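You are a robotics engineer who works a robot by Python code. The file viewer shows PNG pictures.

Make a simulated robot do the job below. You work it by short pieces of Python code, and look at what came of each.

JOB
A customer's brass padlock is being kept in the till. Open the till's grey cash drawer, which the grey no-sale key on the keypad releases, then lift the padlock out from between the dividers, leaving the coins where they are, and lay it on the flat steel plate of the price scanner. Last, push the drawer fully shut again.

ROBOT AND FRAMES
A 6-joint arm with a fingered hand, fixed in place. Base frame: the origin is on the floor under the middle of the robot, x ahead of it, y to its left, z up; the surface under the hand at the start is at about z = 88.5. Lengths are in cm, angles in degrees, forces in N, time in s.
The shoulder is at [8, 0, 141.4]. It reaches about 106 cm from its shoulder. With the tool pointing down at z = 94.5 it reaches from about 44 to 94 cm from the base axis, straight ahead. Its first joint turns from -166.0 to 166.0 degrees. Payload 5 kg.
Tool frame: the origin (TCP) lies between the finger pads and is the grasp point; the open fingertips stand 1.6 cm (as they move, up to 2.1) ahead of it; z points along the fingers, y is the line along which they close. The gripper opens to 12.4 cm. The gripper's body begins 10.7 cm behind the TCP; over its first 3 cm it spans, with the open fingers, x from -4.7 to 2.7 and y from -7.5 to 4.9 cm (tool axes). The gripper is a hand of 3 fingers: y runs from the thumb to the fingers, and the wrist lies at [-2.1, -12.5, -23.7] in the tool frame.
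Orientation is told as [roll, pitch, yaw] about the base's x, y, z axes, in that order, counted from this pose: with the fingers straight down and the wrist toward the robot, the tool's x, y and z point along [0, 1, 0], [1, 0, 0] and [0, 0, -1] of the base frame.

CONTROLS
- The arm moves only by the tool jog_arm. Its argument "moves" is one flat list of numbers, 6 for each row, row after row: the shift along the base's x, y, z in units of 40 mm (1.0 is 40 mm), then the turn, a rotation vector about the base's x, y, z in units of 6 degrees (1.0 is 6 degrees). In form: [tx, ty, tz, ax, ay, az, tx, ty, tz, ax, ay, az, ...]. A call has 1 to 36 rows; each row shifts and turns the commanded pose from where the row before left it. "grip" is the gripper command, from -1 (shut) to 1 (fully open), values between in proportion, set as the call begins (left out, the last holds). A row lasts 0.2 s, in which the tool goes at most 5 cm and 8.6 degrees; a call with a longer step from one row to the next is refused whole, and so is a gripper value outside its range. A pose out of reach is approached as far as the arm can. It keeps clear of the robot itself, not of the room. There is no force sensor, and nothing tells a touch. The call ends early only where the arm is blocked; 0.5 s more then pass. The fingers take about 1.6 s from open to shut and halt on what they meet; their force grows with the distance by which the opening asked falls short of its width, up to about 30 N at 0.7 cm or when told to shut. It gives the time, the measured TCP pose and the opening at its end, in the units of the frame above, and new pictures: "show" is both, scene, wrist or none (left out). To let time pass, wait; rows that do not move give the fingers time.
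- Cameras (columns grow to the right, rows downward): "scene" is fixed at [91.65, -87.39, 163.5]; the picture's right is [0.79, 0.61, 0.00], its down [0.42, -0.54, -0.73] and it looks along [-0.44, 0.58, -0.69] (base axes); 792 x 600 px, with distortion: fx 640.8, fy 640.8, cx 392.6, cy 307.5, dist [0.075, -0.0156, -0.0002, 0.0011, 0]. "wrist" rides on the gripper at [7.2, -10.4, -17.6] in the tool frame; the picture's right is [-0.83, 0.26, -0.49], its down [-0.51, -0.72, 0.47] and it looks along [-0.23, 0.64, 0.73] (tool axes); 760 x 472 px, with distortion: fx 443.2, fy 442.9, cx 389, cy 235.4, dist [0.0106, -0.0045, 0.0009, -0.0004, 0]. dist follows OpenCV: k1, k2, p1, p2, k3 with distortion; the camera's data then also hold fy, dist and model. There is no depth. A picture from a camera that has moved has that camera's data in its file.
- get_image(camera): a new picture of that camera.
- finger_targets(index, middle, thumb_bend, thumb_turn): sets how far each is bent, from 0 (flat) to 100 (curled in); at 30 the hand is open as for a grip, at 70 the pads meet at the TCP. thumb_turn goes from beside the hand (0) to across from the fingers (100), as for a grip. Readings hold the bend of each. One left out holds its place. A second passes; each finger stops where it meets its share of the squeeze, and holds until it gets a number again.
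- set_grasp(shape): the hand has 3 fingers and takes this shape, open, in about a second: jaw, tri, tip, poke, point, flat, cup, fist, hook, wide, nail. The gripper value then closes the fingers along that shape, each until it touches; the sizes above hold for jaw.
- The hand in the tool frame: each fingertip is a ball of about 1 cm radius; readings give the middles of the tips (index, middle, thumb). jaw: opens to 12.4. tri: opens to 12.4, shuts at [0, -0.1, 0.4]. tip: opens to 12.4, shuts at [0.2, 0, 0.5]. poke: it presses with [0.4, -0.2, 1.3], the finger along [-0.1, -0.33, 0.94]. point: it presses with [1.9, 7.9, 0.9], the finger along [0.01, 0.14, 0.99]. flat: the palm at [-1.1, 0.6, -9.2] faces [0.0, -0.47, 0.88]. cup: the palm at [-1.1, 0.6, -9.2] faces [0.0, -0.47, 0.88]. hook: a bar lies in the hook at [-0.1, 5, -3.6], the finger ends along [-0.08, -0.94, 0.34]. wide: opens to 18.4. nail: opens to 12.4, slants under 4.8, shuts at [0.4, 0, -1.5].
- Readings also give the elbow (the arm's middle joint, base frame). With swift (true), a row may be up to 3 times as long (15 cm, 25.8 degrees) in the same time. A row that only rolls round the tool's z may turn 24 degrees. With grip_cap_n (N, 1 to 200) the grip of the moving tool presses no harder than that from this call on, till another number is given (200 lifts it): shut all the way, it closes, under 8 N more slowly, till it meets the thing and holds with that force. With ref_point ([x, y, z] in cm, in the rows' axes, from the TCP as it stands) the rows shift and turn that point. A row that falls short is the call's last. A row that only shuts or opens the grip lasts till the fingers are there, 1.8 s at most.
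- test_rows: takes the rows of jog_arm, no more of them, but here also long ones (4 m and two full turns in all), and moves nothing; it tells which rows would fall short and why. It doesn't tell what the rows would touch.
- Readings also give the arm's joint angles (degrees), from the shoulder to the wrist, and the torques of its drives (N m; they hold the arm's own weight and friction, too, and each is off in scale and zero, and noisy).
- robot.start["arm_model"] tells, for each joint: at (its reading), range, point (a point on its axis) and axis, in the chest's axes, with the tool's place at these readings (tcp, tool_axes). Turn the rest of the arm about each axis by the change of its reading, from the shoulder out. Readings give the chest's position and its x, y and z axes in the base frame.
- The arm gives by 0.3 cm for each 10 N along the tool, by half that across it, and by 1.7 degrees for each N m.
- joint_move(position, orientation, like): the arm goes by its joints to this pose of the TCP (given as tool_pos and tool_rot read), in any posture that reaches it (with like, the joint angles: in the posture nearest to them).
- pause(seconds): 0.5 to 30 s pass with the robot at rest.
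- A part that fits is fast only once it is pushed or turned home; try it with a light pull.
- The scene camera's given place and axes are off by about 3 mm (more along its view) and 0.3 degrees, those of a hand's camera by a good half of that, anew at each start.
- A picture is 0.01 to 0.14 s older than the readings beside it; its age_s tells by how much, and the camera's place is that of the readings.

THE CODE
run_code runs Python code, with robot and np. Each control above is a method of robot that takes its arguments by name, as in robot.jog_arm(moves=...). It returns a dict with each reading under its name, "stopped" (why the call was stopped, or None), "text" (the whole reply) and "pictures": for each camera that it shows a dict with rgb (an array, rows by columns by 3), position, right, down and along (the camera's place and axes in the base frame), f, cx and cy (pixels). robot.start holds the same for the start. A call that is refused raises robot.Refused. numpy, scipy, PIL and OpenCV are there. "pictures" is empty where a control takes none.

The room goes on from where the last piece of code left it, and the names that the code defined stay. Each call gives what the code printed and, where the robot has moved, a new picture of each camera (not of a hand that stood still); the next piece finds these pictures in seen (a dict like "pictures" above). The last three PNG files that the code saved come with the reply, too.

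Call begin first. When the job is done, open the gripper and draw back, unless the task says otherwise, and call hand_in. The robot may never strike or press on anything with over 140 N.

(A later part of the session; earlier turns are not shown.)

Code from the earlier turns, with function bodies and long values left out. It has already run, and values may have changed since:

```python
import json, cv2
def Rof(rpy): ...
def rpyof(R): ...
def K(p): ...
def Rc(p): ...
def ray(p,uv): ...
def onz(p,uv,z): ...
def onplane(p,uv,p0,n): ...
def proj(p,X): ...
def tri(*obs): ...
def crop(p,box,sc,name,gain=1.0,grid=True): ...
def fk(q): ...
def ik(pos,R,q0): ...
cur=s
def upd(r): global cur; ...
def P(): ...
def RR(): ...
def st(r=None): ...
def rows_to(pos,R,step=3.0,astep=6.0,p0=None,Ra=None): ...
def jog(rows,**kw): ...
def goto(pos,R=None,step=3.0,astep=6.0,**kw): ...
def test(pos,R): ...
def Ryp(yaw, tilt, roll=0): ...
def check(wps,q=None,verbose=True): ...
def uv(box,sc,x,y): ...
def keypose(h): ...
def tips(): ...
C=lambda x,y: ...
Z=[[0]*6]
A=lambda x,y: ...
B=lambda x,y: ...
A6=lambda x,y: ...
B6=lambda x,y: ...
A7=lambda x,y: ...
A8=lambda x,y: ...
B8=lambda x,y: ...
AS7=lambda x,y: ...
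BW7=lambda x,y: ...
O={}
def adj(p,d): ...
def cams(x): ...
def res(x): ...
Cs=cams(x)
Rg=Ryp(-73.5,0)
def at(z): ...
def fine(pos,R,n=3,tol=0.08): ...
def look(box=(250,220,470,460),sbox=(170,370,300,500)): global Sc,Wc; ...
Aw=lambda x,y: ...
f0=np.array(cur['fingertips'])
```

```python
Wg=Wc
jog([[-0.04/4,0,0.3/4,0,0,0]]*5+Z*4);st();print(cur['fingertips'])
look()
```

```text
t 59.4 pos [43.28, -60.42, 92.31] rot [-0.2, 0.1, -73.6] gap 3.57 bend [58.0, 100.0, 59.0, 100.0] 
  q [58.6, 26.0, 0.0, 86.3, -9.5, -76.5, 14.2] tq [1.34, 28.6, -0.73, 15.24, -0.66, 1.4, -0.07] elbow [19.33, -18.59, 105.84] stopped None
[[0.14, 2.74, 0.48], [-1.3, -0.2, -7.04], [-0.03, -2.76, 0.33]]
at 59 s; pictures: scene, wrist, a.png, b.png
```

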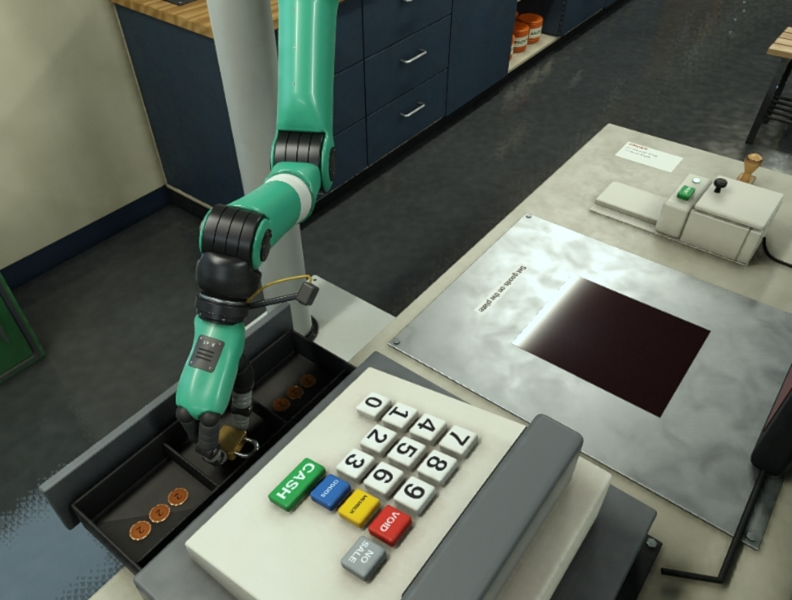

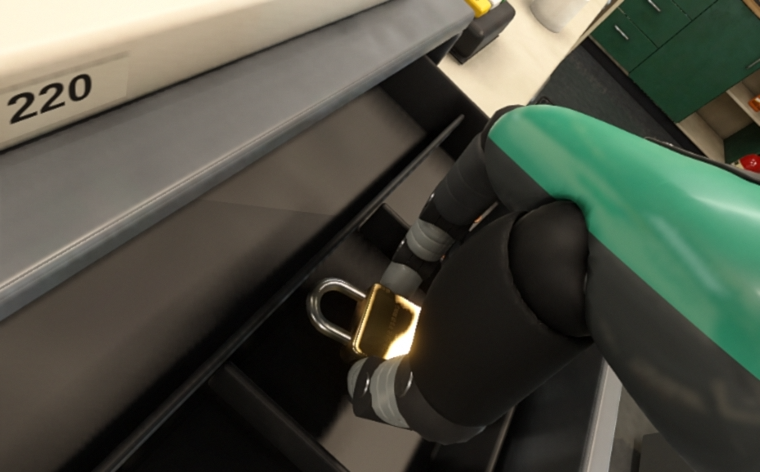

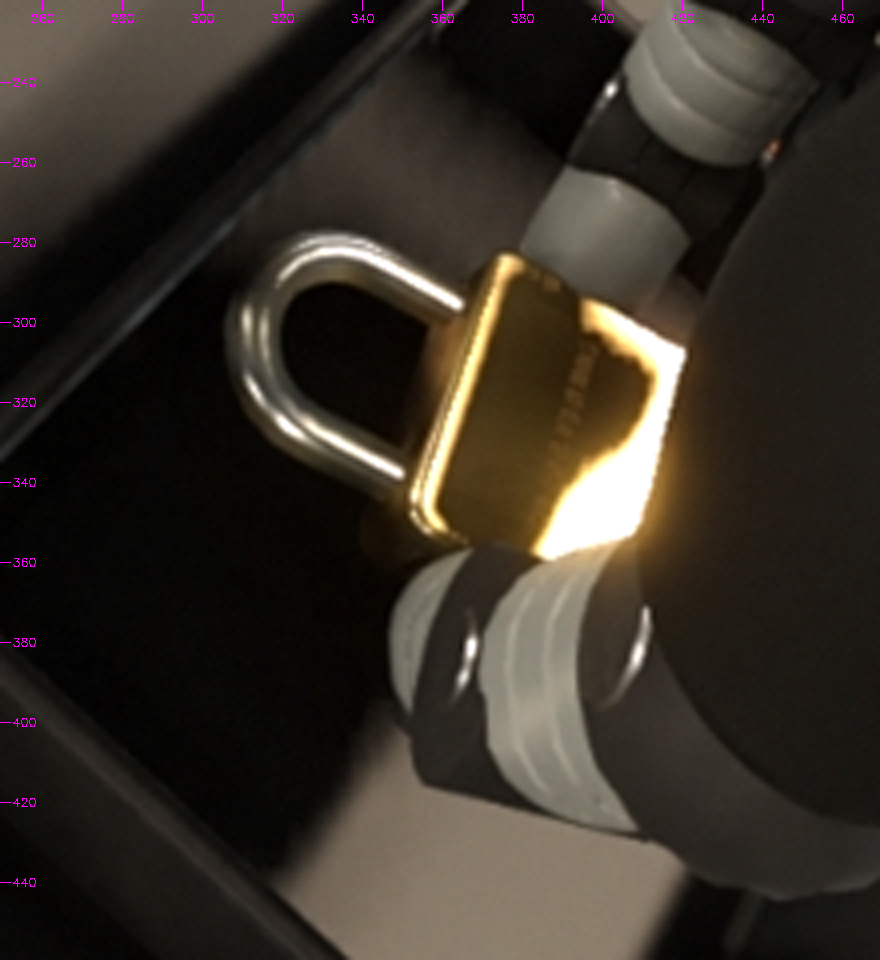

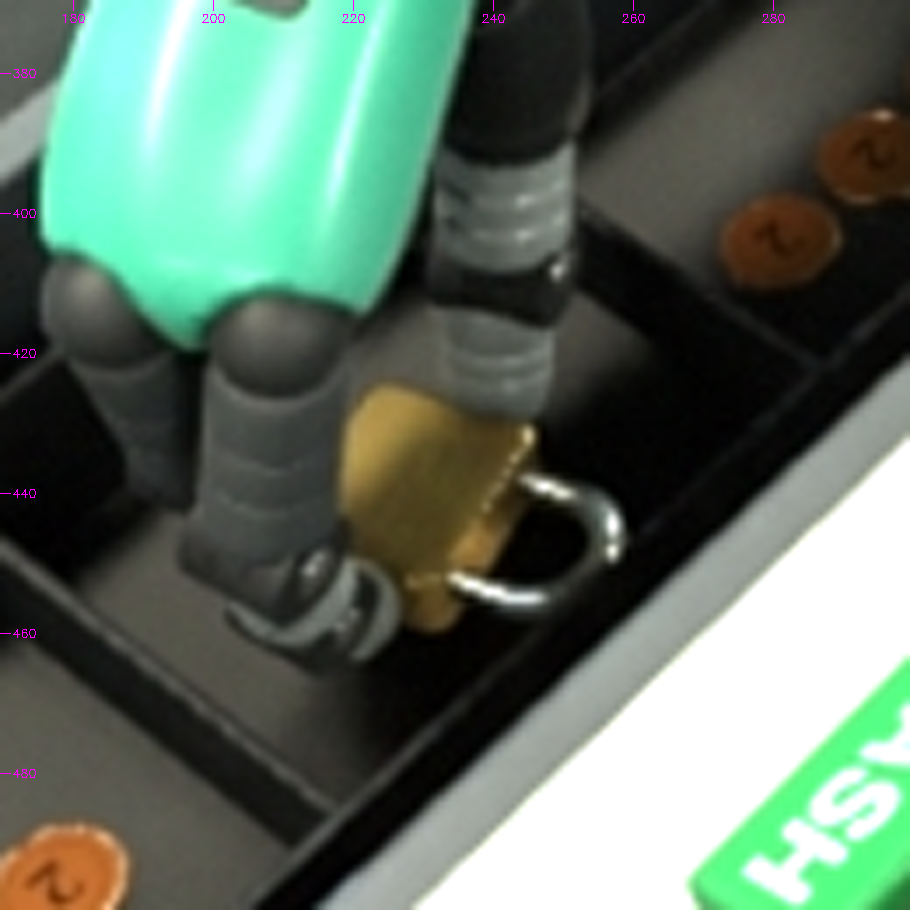

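```python
def shift(a,b,box=(305,272,365,345)):
    x0,y0,x1,y1=box
    ga=cv2.cvtColor(a['rgb'],cv2.COLOR_RGB2GRAY);gb=cv2.cvtColor(b['rgb'],cv2.COLOR_RGB2GRAY)
    m=cv2.matchTemplate(gb[y0-15:y1+15,x0-15:x1+15],ga[y0:y1,x0:x1],cv2.TM_CCOEFF_NORMED);_,mx,_,l=cv2.minMaxLoc(m);return (l[0]-15,l[1]-15),round(mx,2)
Wl=Wc
upd(robot.pause(seconds=3));look();sh=shift(Wl,Wc);print(sh,cur['finger_gap'])
if max(map(abs,sh[0]))<=1:
    goto([43.0,-60.4,96],Rg,step=0.6);goto([44,-60,103],Rg,step=1.0);st();look(sbox=(150,320,280,450));print(shift(Wl,Wc))
wps=[([48,-44,103],Ryp(-58,0)),([54,-31,102],Ryp(-35,0)),([58.5,-12,96],Ryp(-10,0)),([58.5,-12,90.4],Ryp(-10,0))]
check(wps)
```

```text
((0, 0), 1.0) 3.57
t 66.2 pos [43.89, -59.97, 103.07] rot [-0.4, 0.2, -73.3] gap 3.57 bend [58.0, 100.0, 59.0, 100.0] 
  q [58.0, 32.0, 0.0, 94.4, -9.3, -90.5, 12.1] tq [1.74, 29.84, -0.07, 13.6, -0.78, 1.23, -0.13] elbow [21.36, -21.32, 108.38] stopped None
((-1, -1), 0.79)
[ 48. -44. 103.] q [ 47.58  19.99   0.   114.81  -6.32 -98.22   7.46] err 0.00 elbow [ 20.08 -13.22 103.63] wrist [ 39.58 -34.55 126.75]
[ 54. -31. 102.] q [ 36.53  14.86   0.   120.85   0.92 -98.72  -1.07] err 0.00 elbow [ 19.62  -8.61 102.18] wrist [ 42.55 -25.59 125.75]
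[ 58.5 -12.   96. ] q [ 17.51   5.8    0.   121.88   4.5  -90.93  -5.93] err 0.00 elbow [ 15.76  -2.45 100.39] wrist [ 45.84 -11.93 119.75]
[ 58.5 -12.   90.4] q [ 17.51   2.13   0.   116.57   4.55 -81.97  -6.64] err 0.00 elbow [13.24 -1.65 99.95] wrist [ 45.84 -11.93 114.15]
at 66 s; pictures: scene, wrist, a.png, b.png
```

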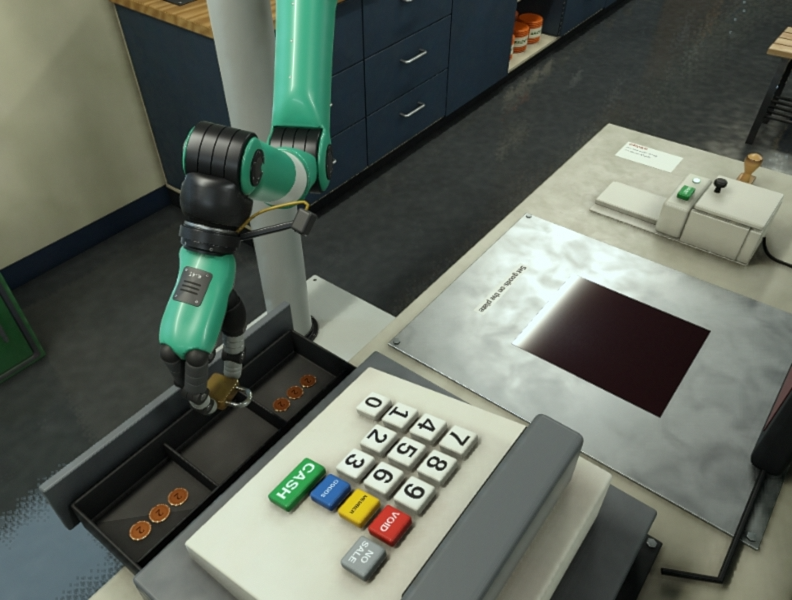

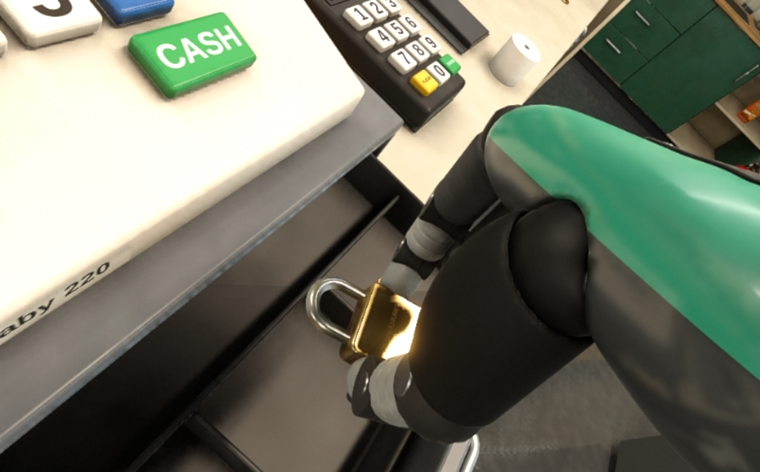

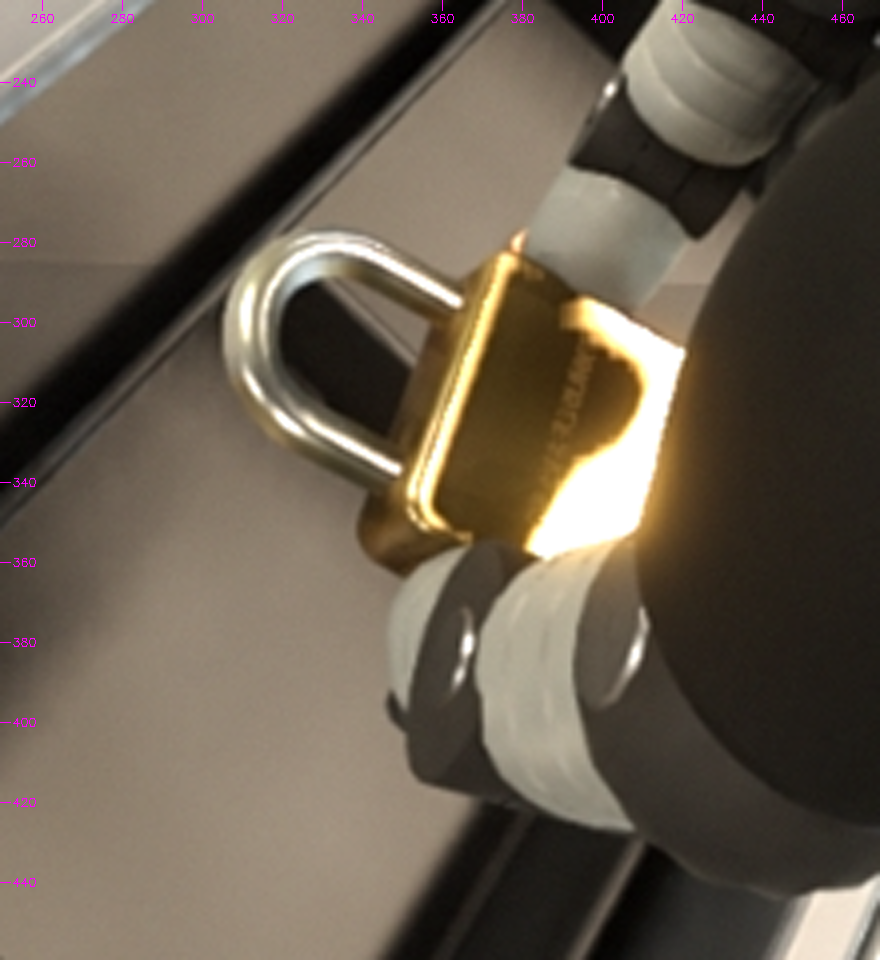

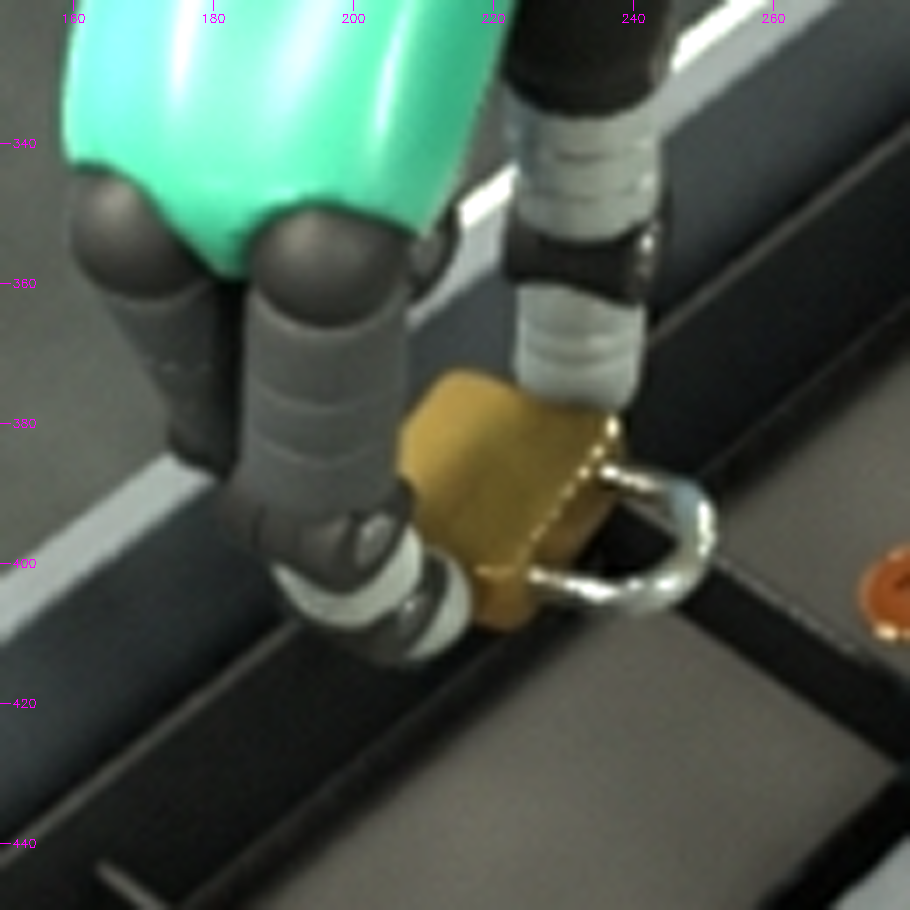

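```python
for n,p in dict(pl1=(388,344),pl2=(527,212),pl3=(759,550),g1=(513,344),g2=(582,277),g3=(710,331),g4=(661,417)).items(): print(n,onz(Cs['S'],p,88.7))
Rp=Ryp(5,0);PL=np.array([58,-16.5,0])
wps=[([48,-44,103],Ryp(-55,0)),([54,-31,102],Ryp(-27,0)),(PL+[0,0,95],Rp)]
if check(wps+[(PL+[0,0,90.2],Rp)]):
    for p,R in wps: goto(p,R,step=1.3,astep=2.5);st()
look(sbox=(400,240,530,370));print(shift(Wl,Wc))
```

```text
pl1 [ 47.25 -31.04  88.7 ]
pl2 [46.84 15.26 88.7 ]
pl3 [102.97 -30.72  88.7 ]
g1 [ 63.17 -18.77  88.7 ]
g2 [64.55  3.24 88.7 ]
g3 [86.67  3.12 88.7 ]
g4 [ 86.93 -18.56  88.7 ]
[ 48. -44. 103.] q [ 48.39  20.     0.   114.79  -4.02 -97.97   4.74] err 0.00 elbow [ 19.9  -13.39 103.63] wrist [ 39.1  -35.   126.75]
[ 54. -31. 102.] q [ 38.77  15.41   0.   120.     7.13 -98.94  -8.33] err 0.00 elbow [ 19.57  -9.29 102.32] wrist [ 41.91 -27.23 125.75]
[ 58.  -16.5  95. ] q [ 27.57   8.7    0.   116.35  18.91 -92.5  -26.16] err 0.00 elbow [ 17.03  -4.72 100.85] wrist [ 45.75 -19.71 118.75]
[ 58.  -16.5  90.2] q [ 27.57   5.83   0.   111.8   18.96 -85.47 -28.57] err 0.00 elbow [ 15.22  -3.77 100.39] wrist [ 45.75 -19.71 113.95]
t 69.2 pos [48.08, -44.03, 102.99] rot [0.0, -0.1, -55.1] gap 3.57 bend [58.0, 100.0, 59.0, 100.0] 
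  q [48.4, 19.8, 0.0, 114.8, -4.1, -97.6, 4.9] tq [2.11, 24.0, 0.01, 12.75, -0.52, 1.46, -0.13] elbow [19.71, -13.2, 103.96] stopped None
t 72.1 pos [53.82, -30.8, 101.94] rot [0.2, 0.0, -27.1] gap 3.57 bend [58.0, 100.0, 59.0, 100.0] 
  q [38.7, 15.0, 0.0, 120.3, 7.2, -98.8, -8.1] tq [1.36, 21.75, -0.2, 13.84, -0.08, 1.28, 0.07] elbow [19.16, -9.11, 102.18] stopped None
t 75.2 pos [57.97, -16.42, 94.95] rot [0.2, -0.2, 5.2] gap 3.56 bend [58.0, 100.0, 59.0, 100.0] 
  q [27.7, 8.7, 0.0, 116.1, 19.2, -92.2, -26.4] tq [1.31, 20.01, 0.28, 13.8, 0.06, 1.24, -0.21] elbow [17.06, -4.74, 101.12] stopped None
((12, -11), 0.01)
at 75 s; pictures: scene, wrist, a.png, b.png
```

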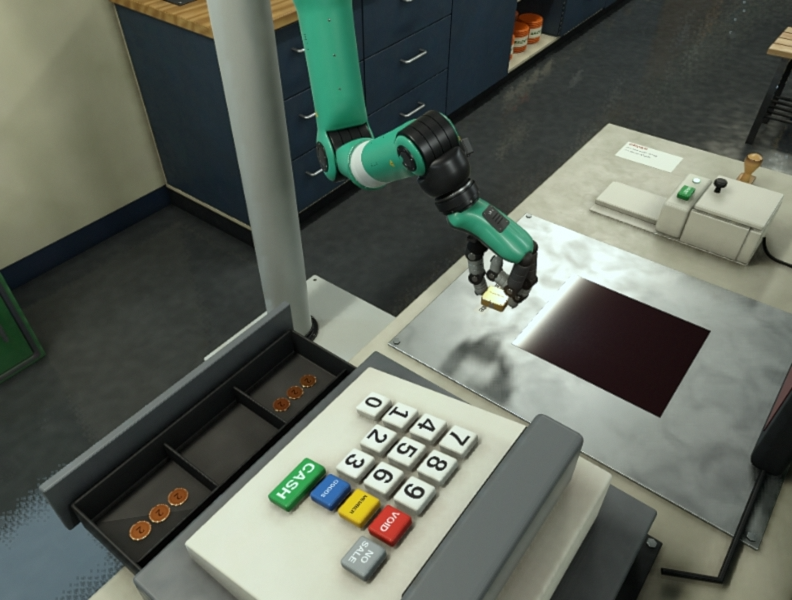

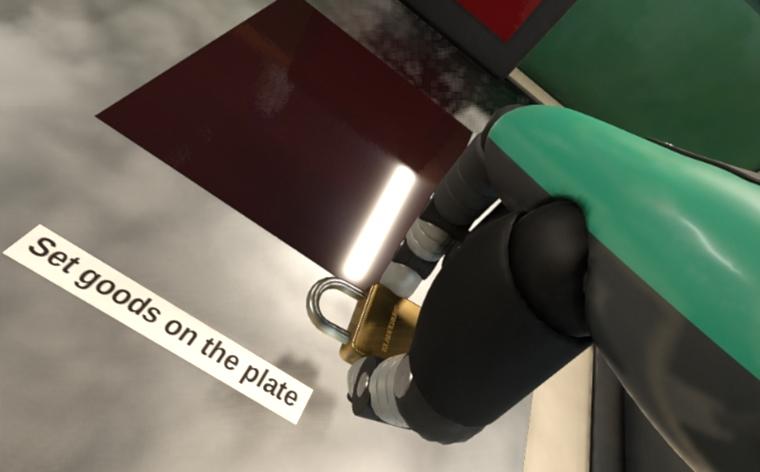

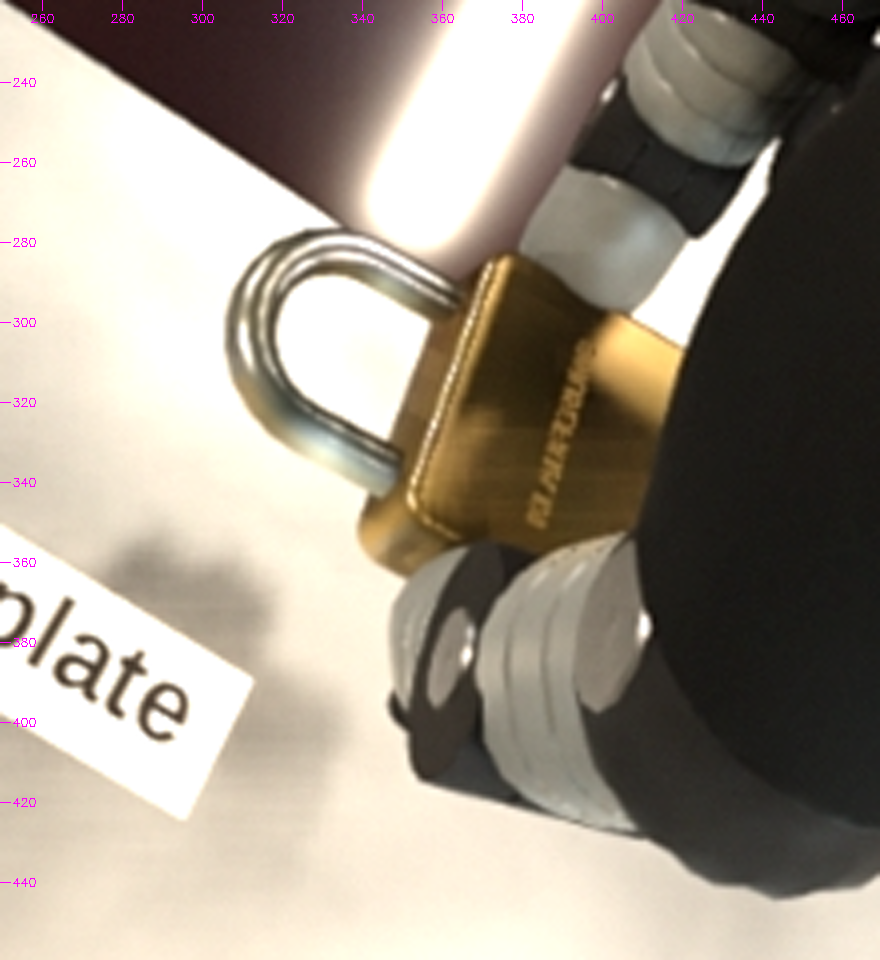

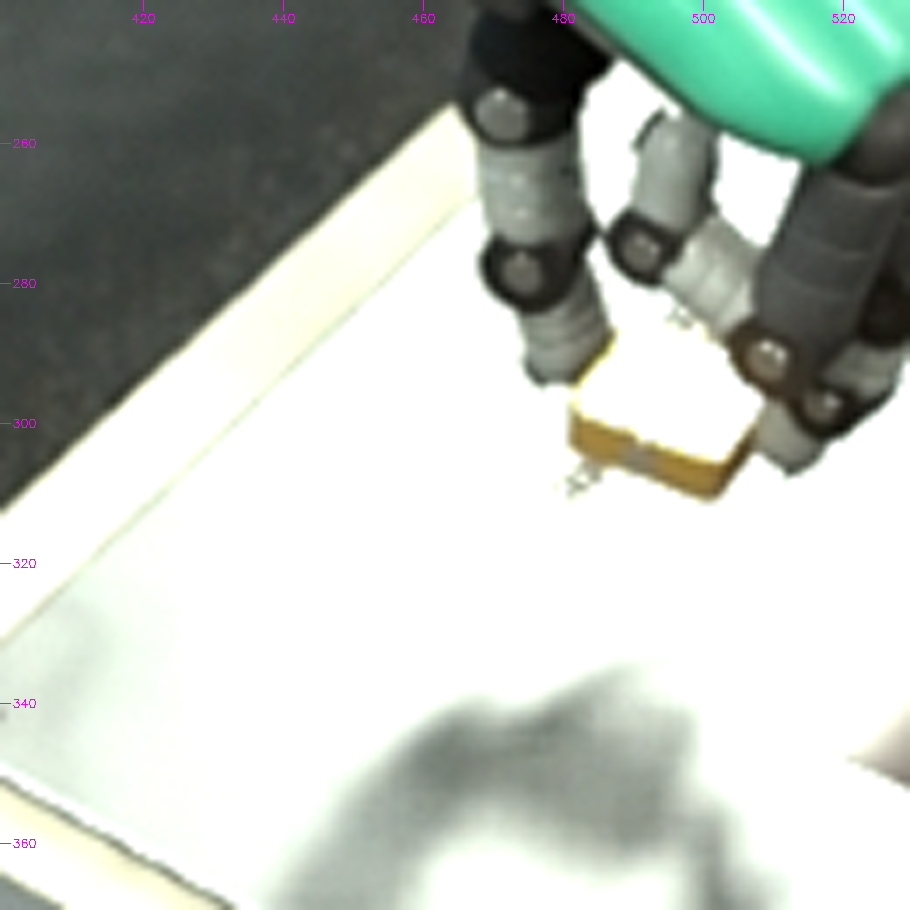

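```python
print(tri((Wc,(95.5,116)),(Cs['S'],(582,277))))
PL=np.array([58.5,-15.5,0])
goto(PL+[0,0,91.2],Rp,step=0.8);st()
def tq(n=4):
    return np.mean([upd(robot.pause(seconds=0.5))['joint torques'] for i in range(n)],0)
t0=tq();print(t0)
for i in range(7):
    jog([[0,0,-0.25/4,0,0,0]]);t=tq(2);print(cur['tool_pos'],t,cur['fingertips'][0])
    if (t0[1]-t[1])+(t0[3]-t[3])>3.2: break
look(sbox=(420,270,550,400))
```

```text
(array([64.06,  4.11, 87.52]), [0.39, 0.39])
t 76.7 pos [58.58, -15.69, 91.09] rot [-0.3, 0.4, 5.2] gap 3.56 bend [58.0, 100.0, 59.0, 100.0] 
  q [26.0, 6.7, 0.0, 112.4, 17.9, -86.7, -27.1] tq [0.82, 18.05, -0.43, 14.59, 0.3, 1.37, -0.05] elbow [15.95, -3.89, 100.65] stopped None
[ 1.37 18.95 -0.28 14.24  0.27  1.23 -0.04]
[58.61, -15.57, 91.07] [ 1.71 18.45 -0.26 14.43  0.29  1.23 -0.03] [0.14, 2.74, 0.48]
[58.7, -15.68, 90.72] [ 1.15 18.02 -0.1  15.06  0.34  1.23  0.03] [0.14, 2.74, 0.48]
[58.73, -15.68, 90.56] [ 1.69 18.28 -0.07 14.06  0.28  1.21 -0.1 ] [0.14, 2.74, 0.48]
[58.71, -15.67, 90.47] [ 1.31 18.05 -0.12 14.48  0.46  1.18 -0.11] [0.14, 2.74, 0.48]
[58.79, -15.75, 90.1] [ 0.68 16.32 -0.55 13.48  0.21  0.87 -0.21] [0.14, 2.74, 0.48]
at 86 s; pictures: scene, wrist, a.png, b.png
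```

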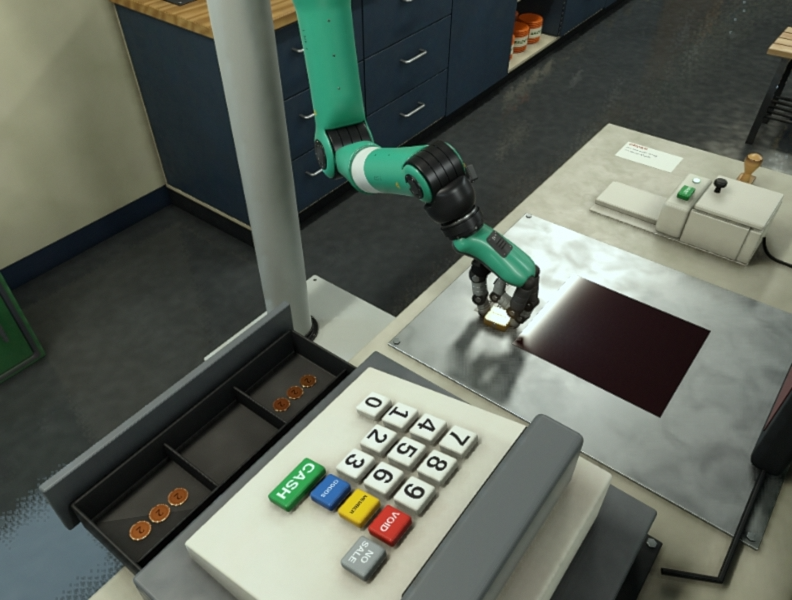

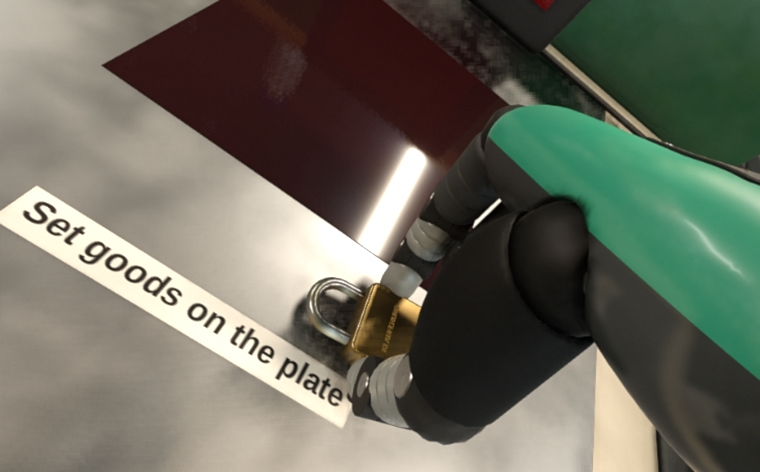

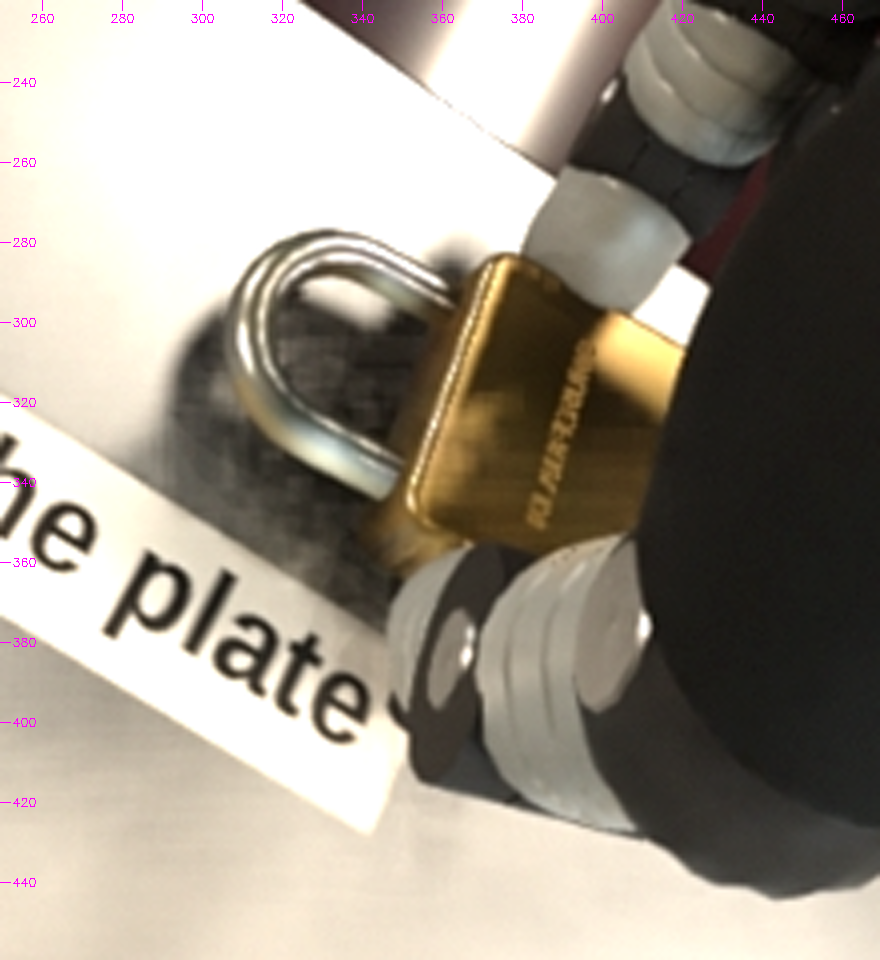

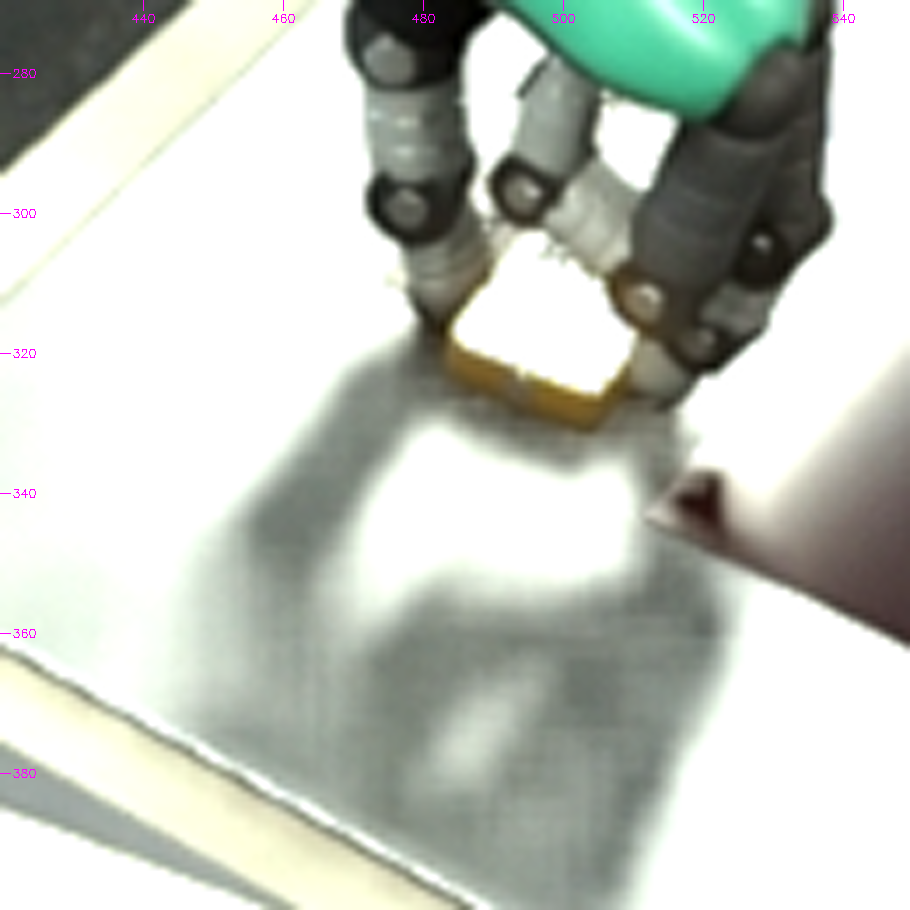

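```python
jog(Z,grip=-0.15);jog(Z*3);st()
jog(Z,grip=0.1);jog(Z*2);st()
goto(P()+[0,0,3],Rp,step=0.7);goto([58.5,-17,105],Ryp(0,0),step=2.5);st()
look(box=(150,250,400,472),sbox=(420,270,550,400))
```

```text
t 88.9 pos [58.82, -15.75, 90.07] rot [-0.2, 0.1, 5.2] gap 5.58 bend [51.0, 93.0, 53.0, 100.0] 
  q [26.1, 6.1, 0.0, 111.2, 18.1, -84.8, -27.7] tq [1.83, 16.44, 0.18, 12.0, -0.11, 0.4, -0.03] elbow [15.47, -3.83, 100.46] stopped None
t 90.9 pos [58.44, -15.78, 90.1] rot [-0.3, 0.3, 5.2] gap 6.64 bend [48.0, 93.0, 48.0, 100.0] 
  q [26.2, 6.0, 0.0, 111.4, 18.1, -85.2, -27.8] tq [0.12, 19.22, 0.3, 11.89, 0.79, 2.49, 0.05] elbow [15.49, -3.77, 100.51] stopped None
t 93.7 pos [58.5, -16.89, 104.95] rot [0.1, -0.1, 0.2] gap 6.89 bend [47.0, 93.0, 48.0, 100.0] 
  q [26.7, 17.0, 0.0, 123.4, 16.5, -105.7, -17.4] tq [0.79, 21.74, 0.04, 10.72, 0.15, 1.08, -0.12] elbow [22.28, -7.16, 102.71] stopped None
at 94 s; pictures: scene, wrist, a.png, b.png
```

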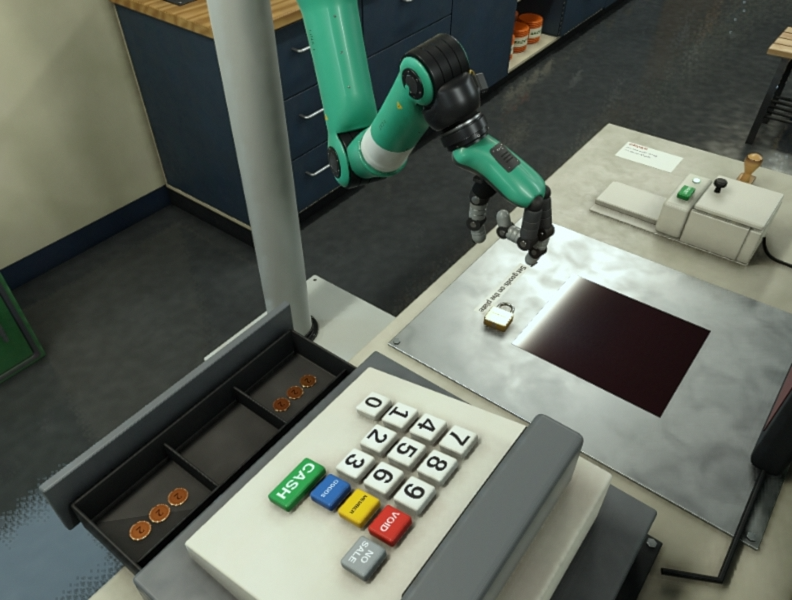

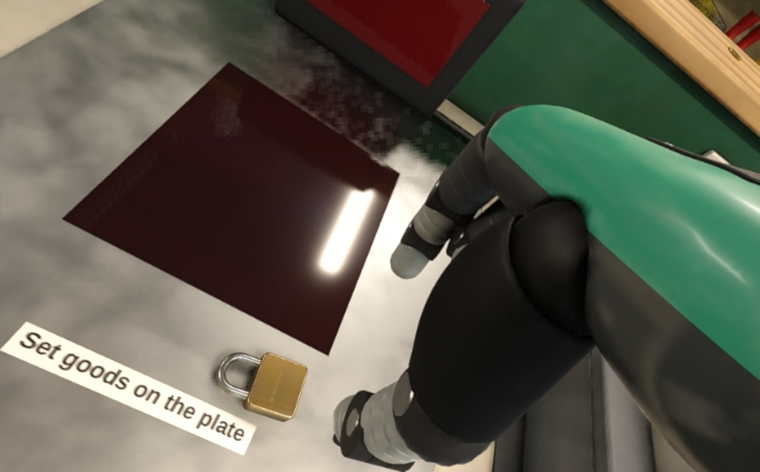

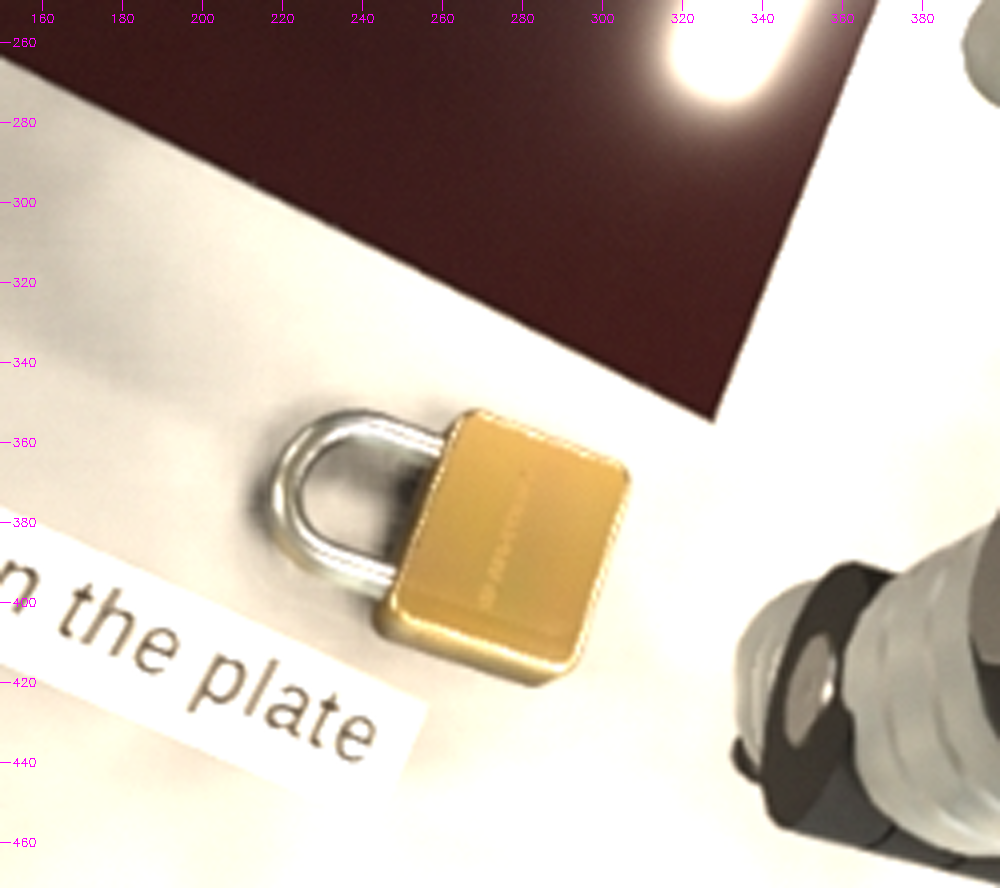

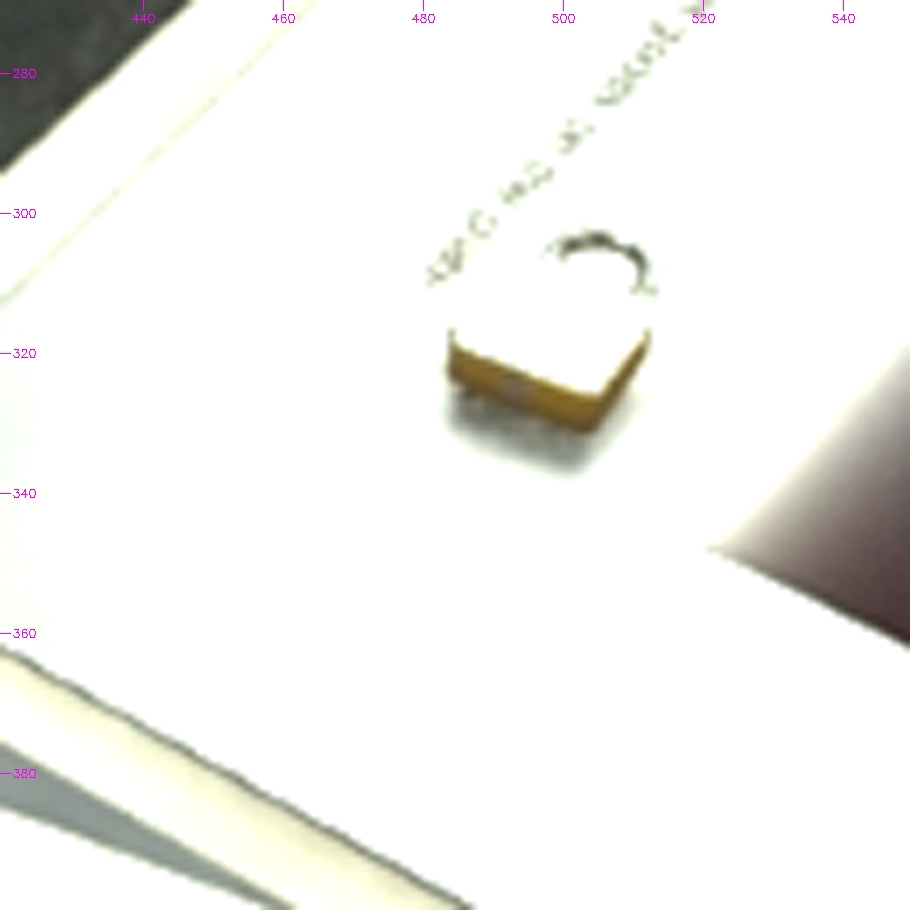

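```python
r=upd(robot.set_grasp(shape='fist'));print(r['fingertips'],r['bend'])
Rf=Ryp(-10,8)
wps=[([50,-38,107],Ryp(-25,5)),([22,-59.5,107],Ryp(-20,8)),([21,-59.5,91],Rf)]
if check(wps+[([43,-59.5,91],Rf)]):
    for p,R in wps[:2]: goto(p,R,step=3);st()
print(cur['fingertips'])
```

```text
[[0.91, -0.8, -6.53], [-1.39, -0.91, -6.71], [2.59, 2.35, -2.44]] [97.0, 99.0, 88.0, 65.0]
[ 50. -38. 107.] q [  50.41   19.54    0.    121.41   17.02 -101.33  -16.  ] err 0.00 elbow [ 19.22 -13.57 103.49] wrist [ 35.96 -33.8  129.57]
[ 22.  -59.5 107. ] q [  91.48   32.08    0.     97.82   44.31 -106.34  -49.28] err 0.00 elbow [  7.35 -25.38 108.21] wrist [  6.55 -56.14 128.78]
[ 21.  -59.5  91. ] q [ 92.72  27.25   0.    79.14  44.9  -96.52 -73.29] err 0.00 elbow [  6.93 -22.49 106.19] wrist [  5.21 -58.87 112.78]
[ 43.  -59.5  91. ] q [ 71.94  31.77   0.    71.66  39.19 -80.84 -60.37] err 0.00 elbow [ 15.82 -23.97 108.08] wrist [ 27.21 -58.87 112.78]
t 97.4 pos [49.9, -38.01, 106.94] rot [0.0, -4.7, -25.2] gap 0.0 bend [100.0, 100.0, 85.0, 83.0] 
  q [50.4, 19.6, 0.0, 121.3, 16.8, -101.5, -15.9] tq [0.63, 21.43, 0.27, 10.96, 0.01, 1.49, -0.12] elbow [19.52, -13.94, 103.55] stopped None
t 100.2 pos [21.94, -59.48, 107.14] rot [0.2, -8.5, -19.9] gap 0.0 bend [100.0, 100.0, 85.0, 83.0] 
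  q [91.7, 32.0, 0.0, 97.9, 44.9, -106.3, -49.3] tq [0.61, 27.12, -0.49, 12.8, 0.66, 0.94, -0.06] elbow [7.32, -25.51, 108.03] stopped None
[[0.78, -0.69, -6.93], [-1.4, -0.93, -6.89], [2.61, 1.98, -2.32]]
at 100 s; pictures: scene, wrist
```

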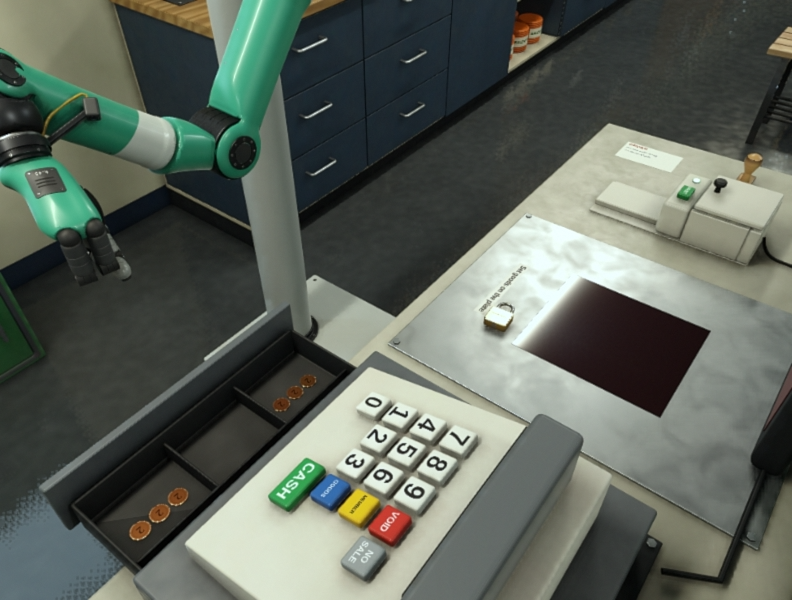

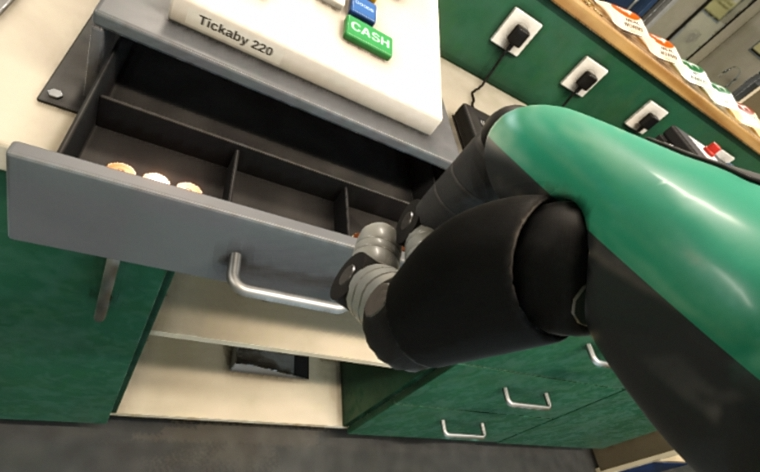

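```python
look(box=(220,170,520,400),sbox=(30,190,160,310))
P9=P();R9=RR();W9=Wc;S9=Sc
print(tri((Wc,(235,255)),(Cs['6'],A6(435,828))))
print(tri((Wc,(9,147)),(Cs['S'],(284,302))))
```

```text
(array([ 34.63, -54.93,  93.02]), [0.03, 0.03])
(array([ 34.82, -40.43,  97.94]), [0.17, 0.17])
at 100 s; pictures: a.png, b.png
```

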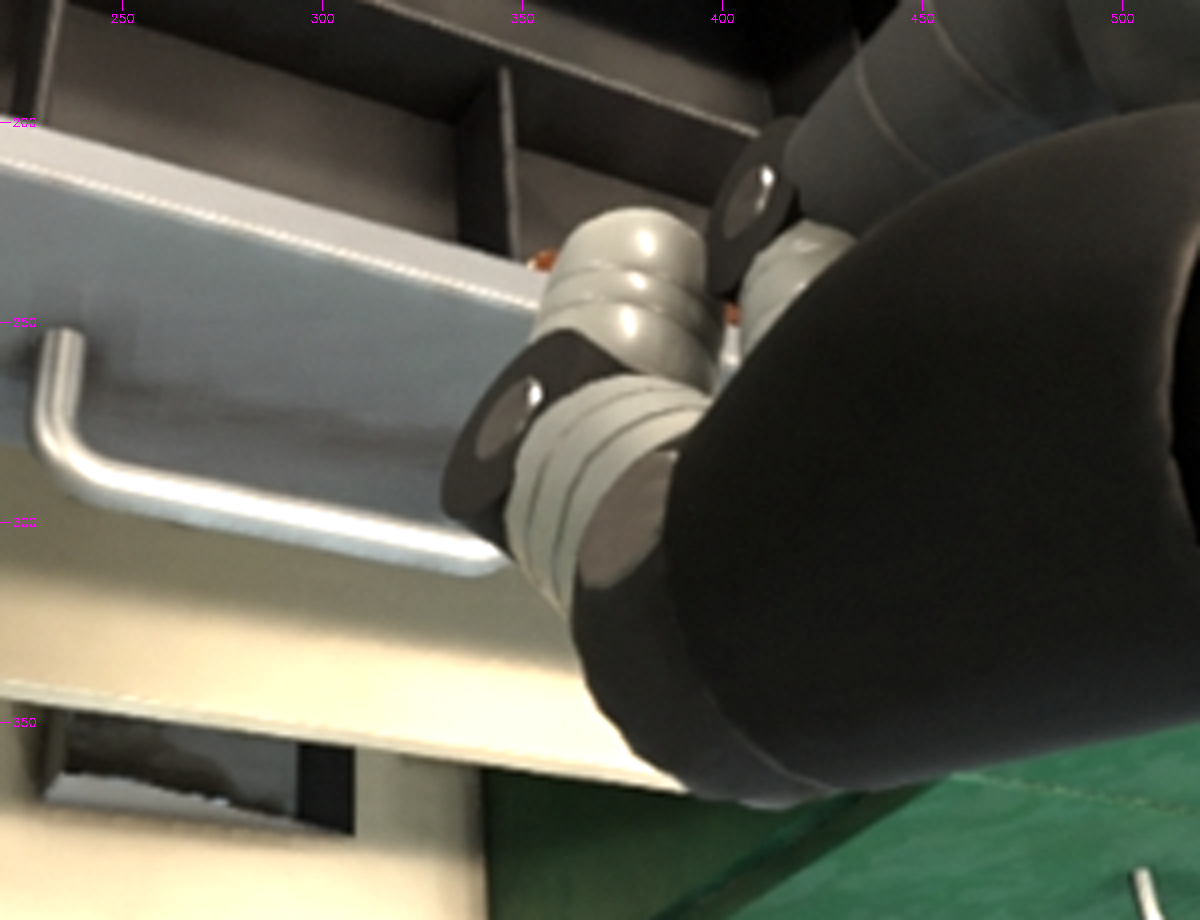

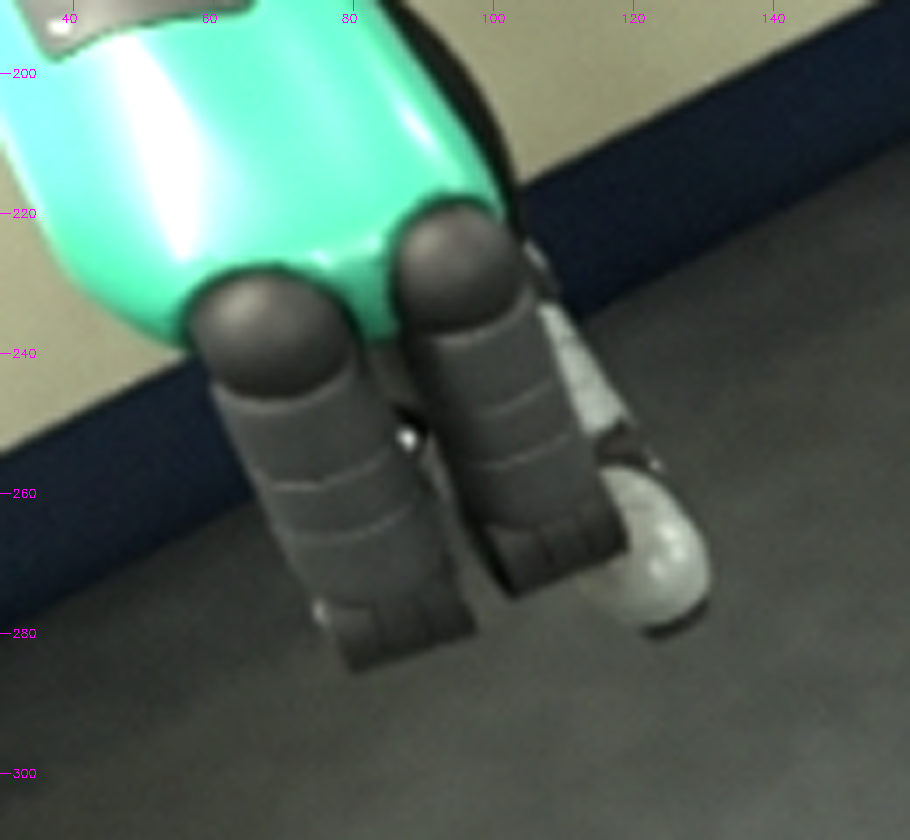

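```python
X,e=tri((W9,(408,218.5)),(S9,(116.5,260)));print('PIP',R9.T@(X-P9),e)
X,e=tri((W9,(347,273)),(S9,(124,254)));print('tIP',R9.T@(X-P9),e)
Rf=Ryp(-6,10)
wps=[([22,-59.6,95],Rf),([24.5,-59.6,88.3],Rf)]
if check(wps+[([45,-59.6,88.3],Rf)]):
    for p,R in wps: goto(p,R,step=2);st()
look(box=(220,120,520,350),sbox=(40,340,220,500))
```

```text
PIP [ 2.56  2.59 -4.38] [0.02, 0.02]
tIP [ 3.87 -0.66 -3.23] [0.0, 0.0]
[ 22.  -59.6  95. ] q [  92.43   29.93    0.     80.18   48.05 -101.05  -72.72] err 0.00 elbow [  6.98 -24.11 107.28] wrist [  5.45 -60.   116.22]
[ 24.5 -59.6  88.3] q [ 90.04  28.21   0.    72.5   46.75 -92.99 -78.12] err 0.00 elbow [  7.98 -23.1  106.57] wrist [  7.96 -60.   109.52]
[ 45.  -59.6  88.3] q [ 71.18  33.81   0.    63.14  42.9  -77.16 -67.51] err 0.00 elbow [ 16.51 -24.97 108.99] wrist [ 28.45 -60.   109.52]
t 102.0 pos [22.17, -59.56, 95.05] rot [-0.1, -9.6, -6.2] gap 0.0 bend [100.0, 100.0, 85.0, 83.0] 
  q [92.2, 29.7, 0.0, 80.7, 47.6, -100.9, -72.3] tq [0.7, 26.88, -0.44, 13.75, 0.85, 0.23, 0.12] elbow [6.73, -24.09, 107.19] stopped None
t 103.4 pos [24.43, -59.66, 88.45] rot [-0.4, -10.0, -5.7] gap 0.0 bend [100.0, 100.0, 85.0, 83.0] 
  q [90.1, 28.1, 0.0, 72.7, 46.6, -93.1, -78.4] tq [0.43, 26.56, -0.12, 13.55, 1.23, 0.07, -0.06] elbow [7.89, -22.96, 106.42] stopped None
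at 103 s; pictures: scene, wrist, a.png, b.png
```

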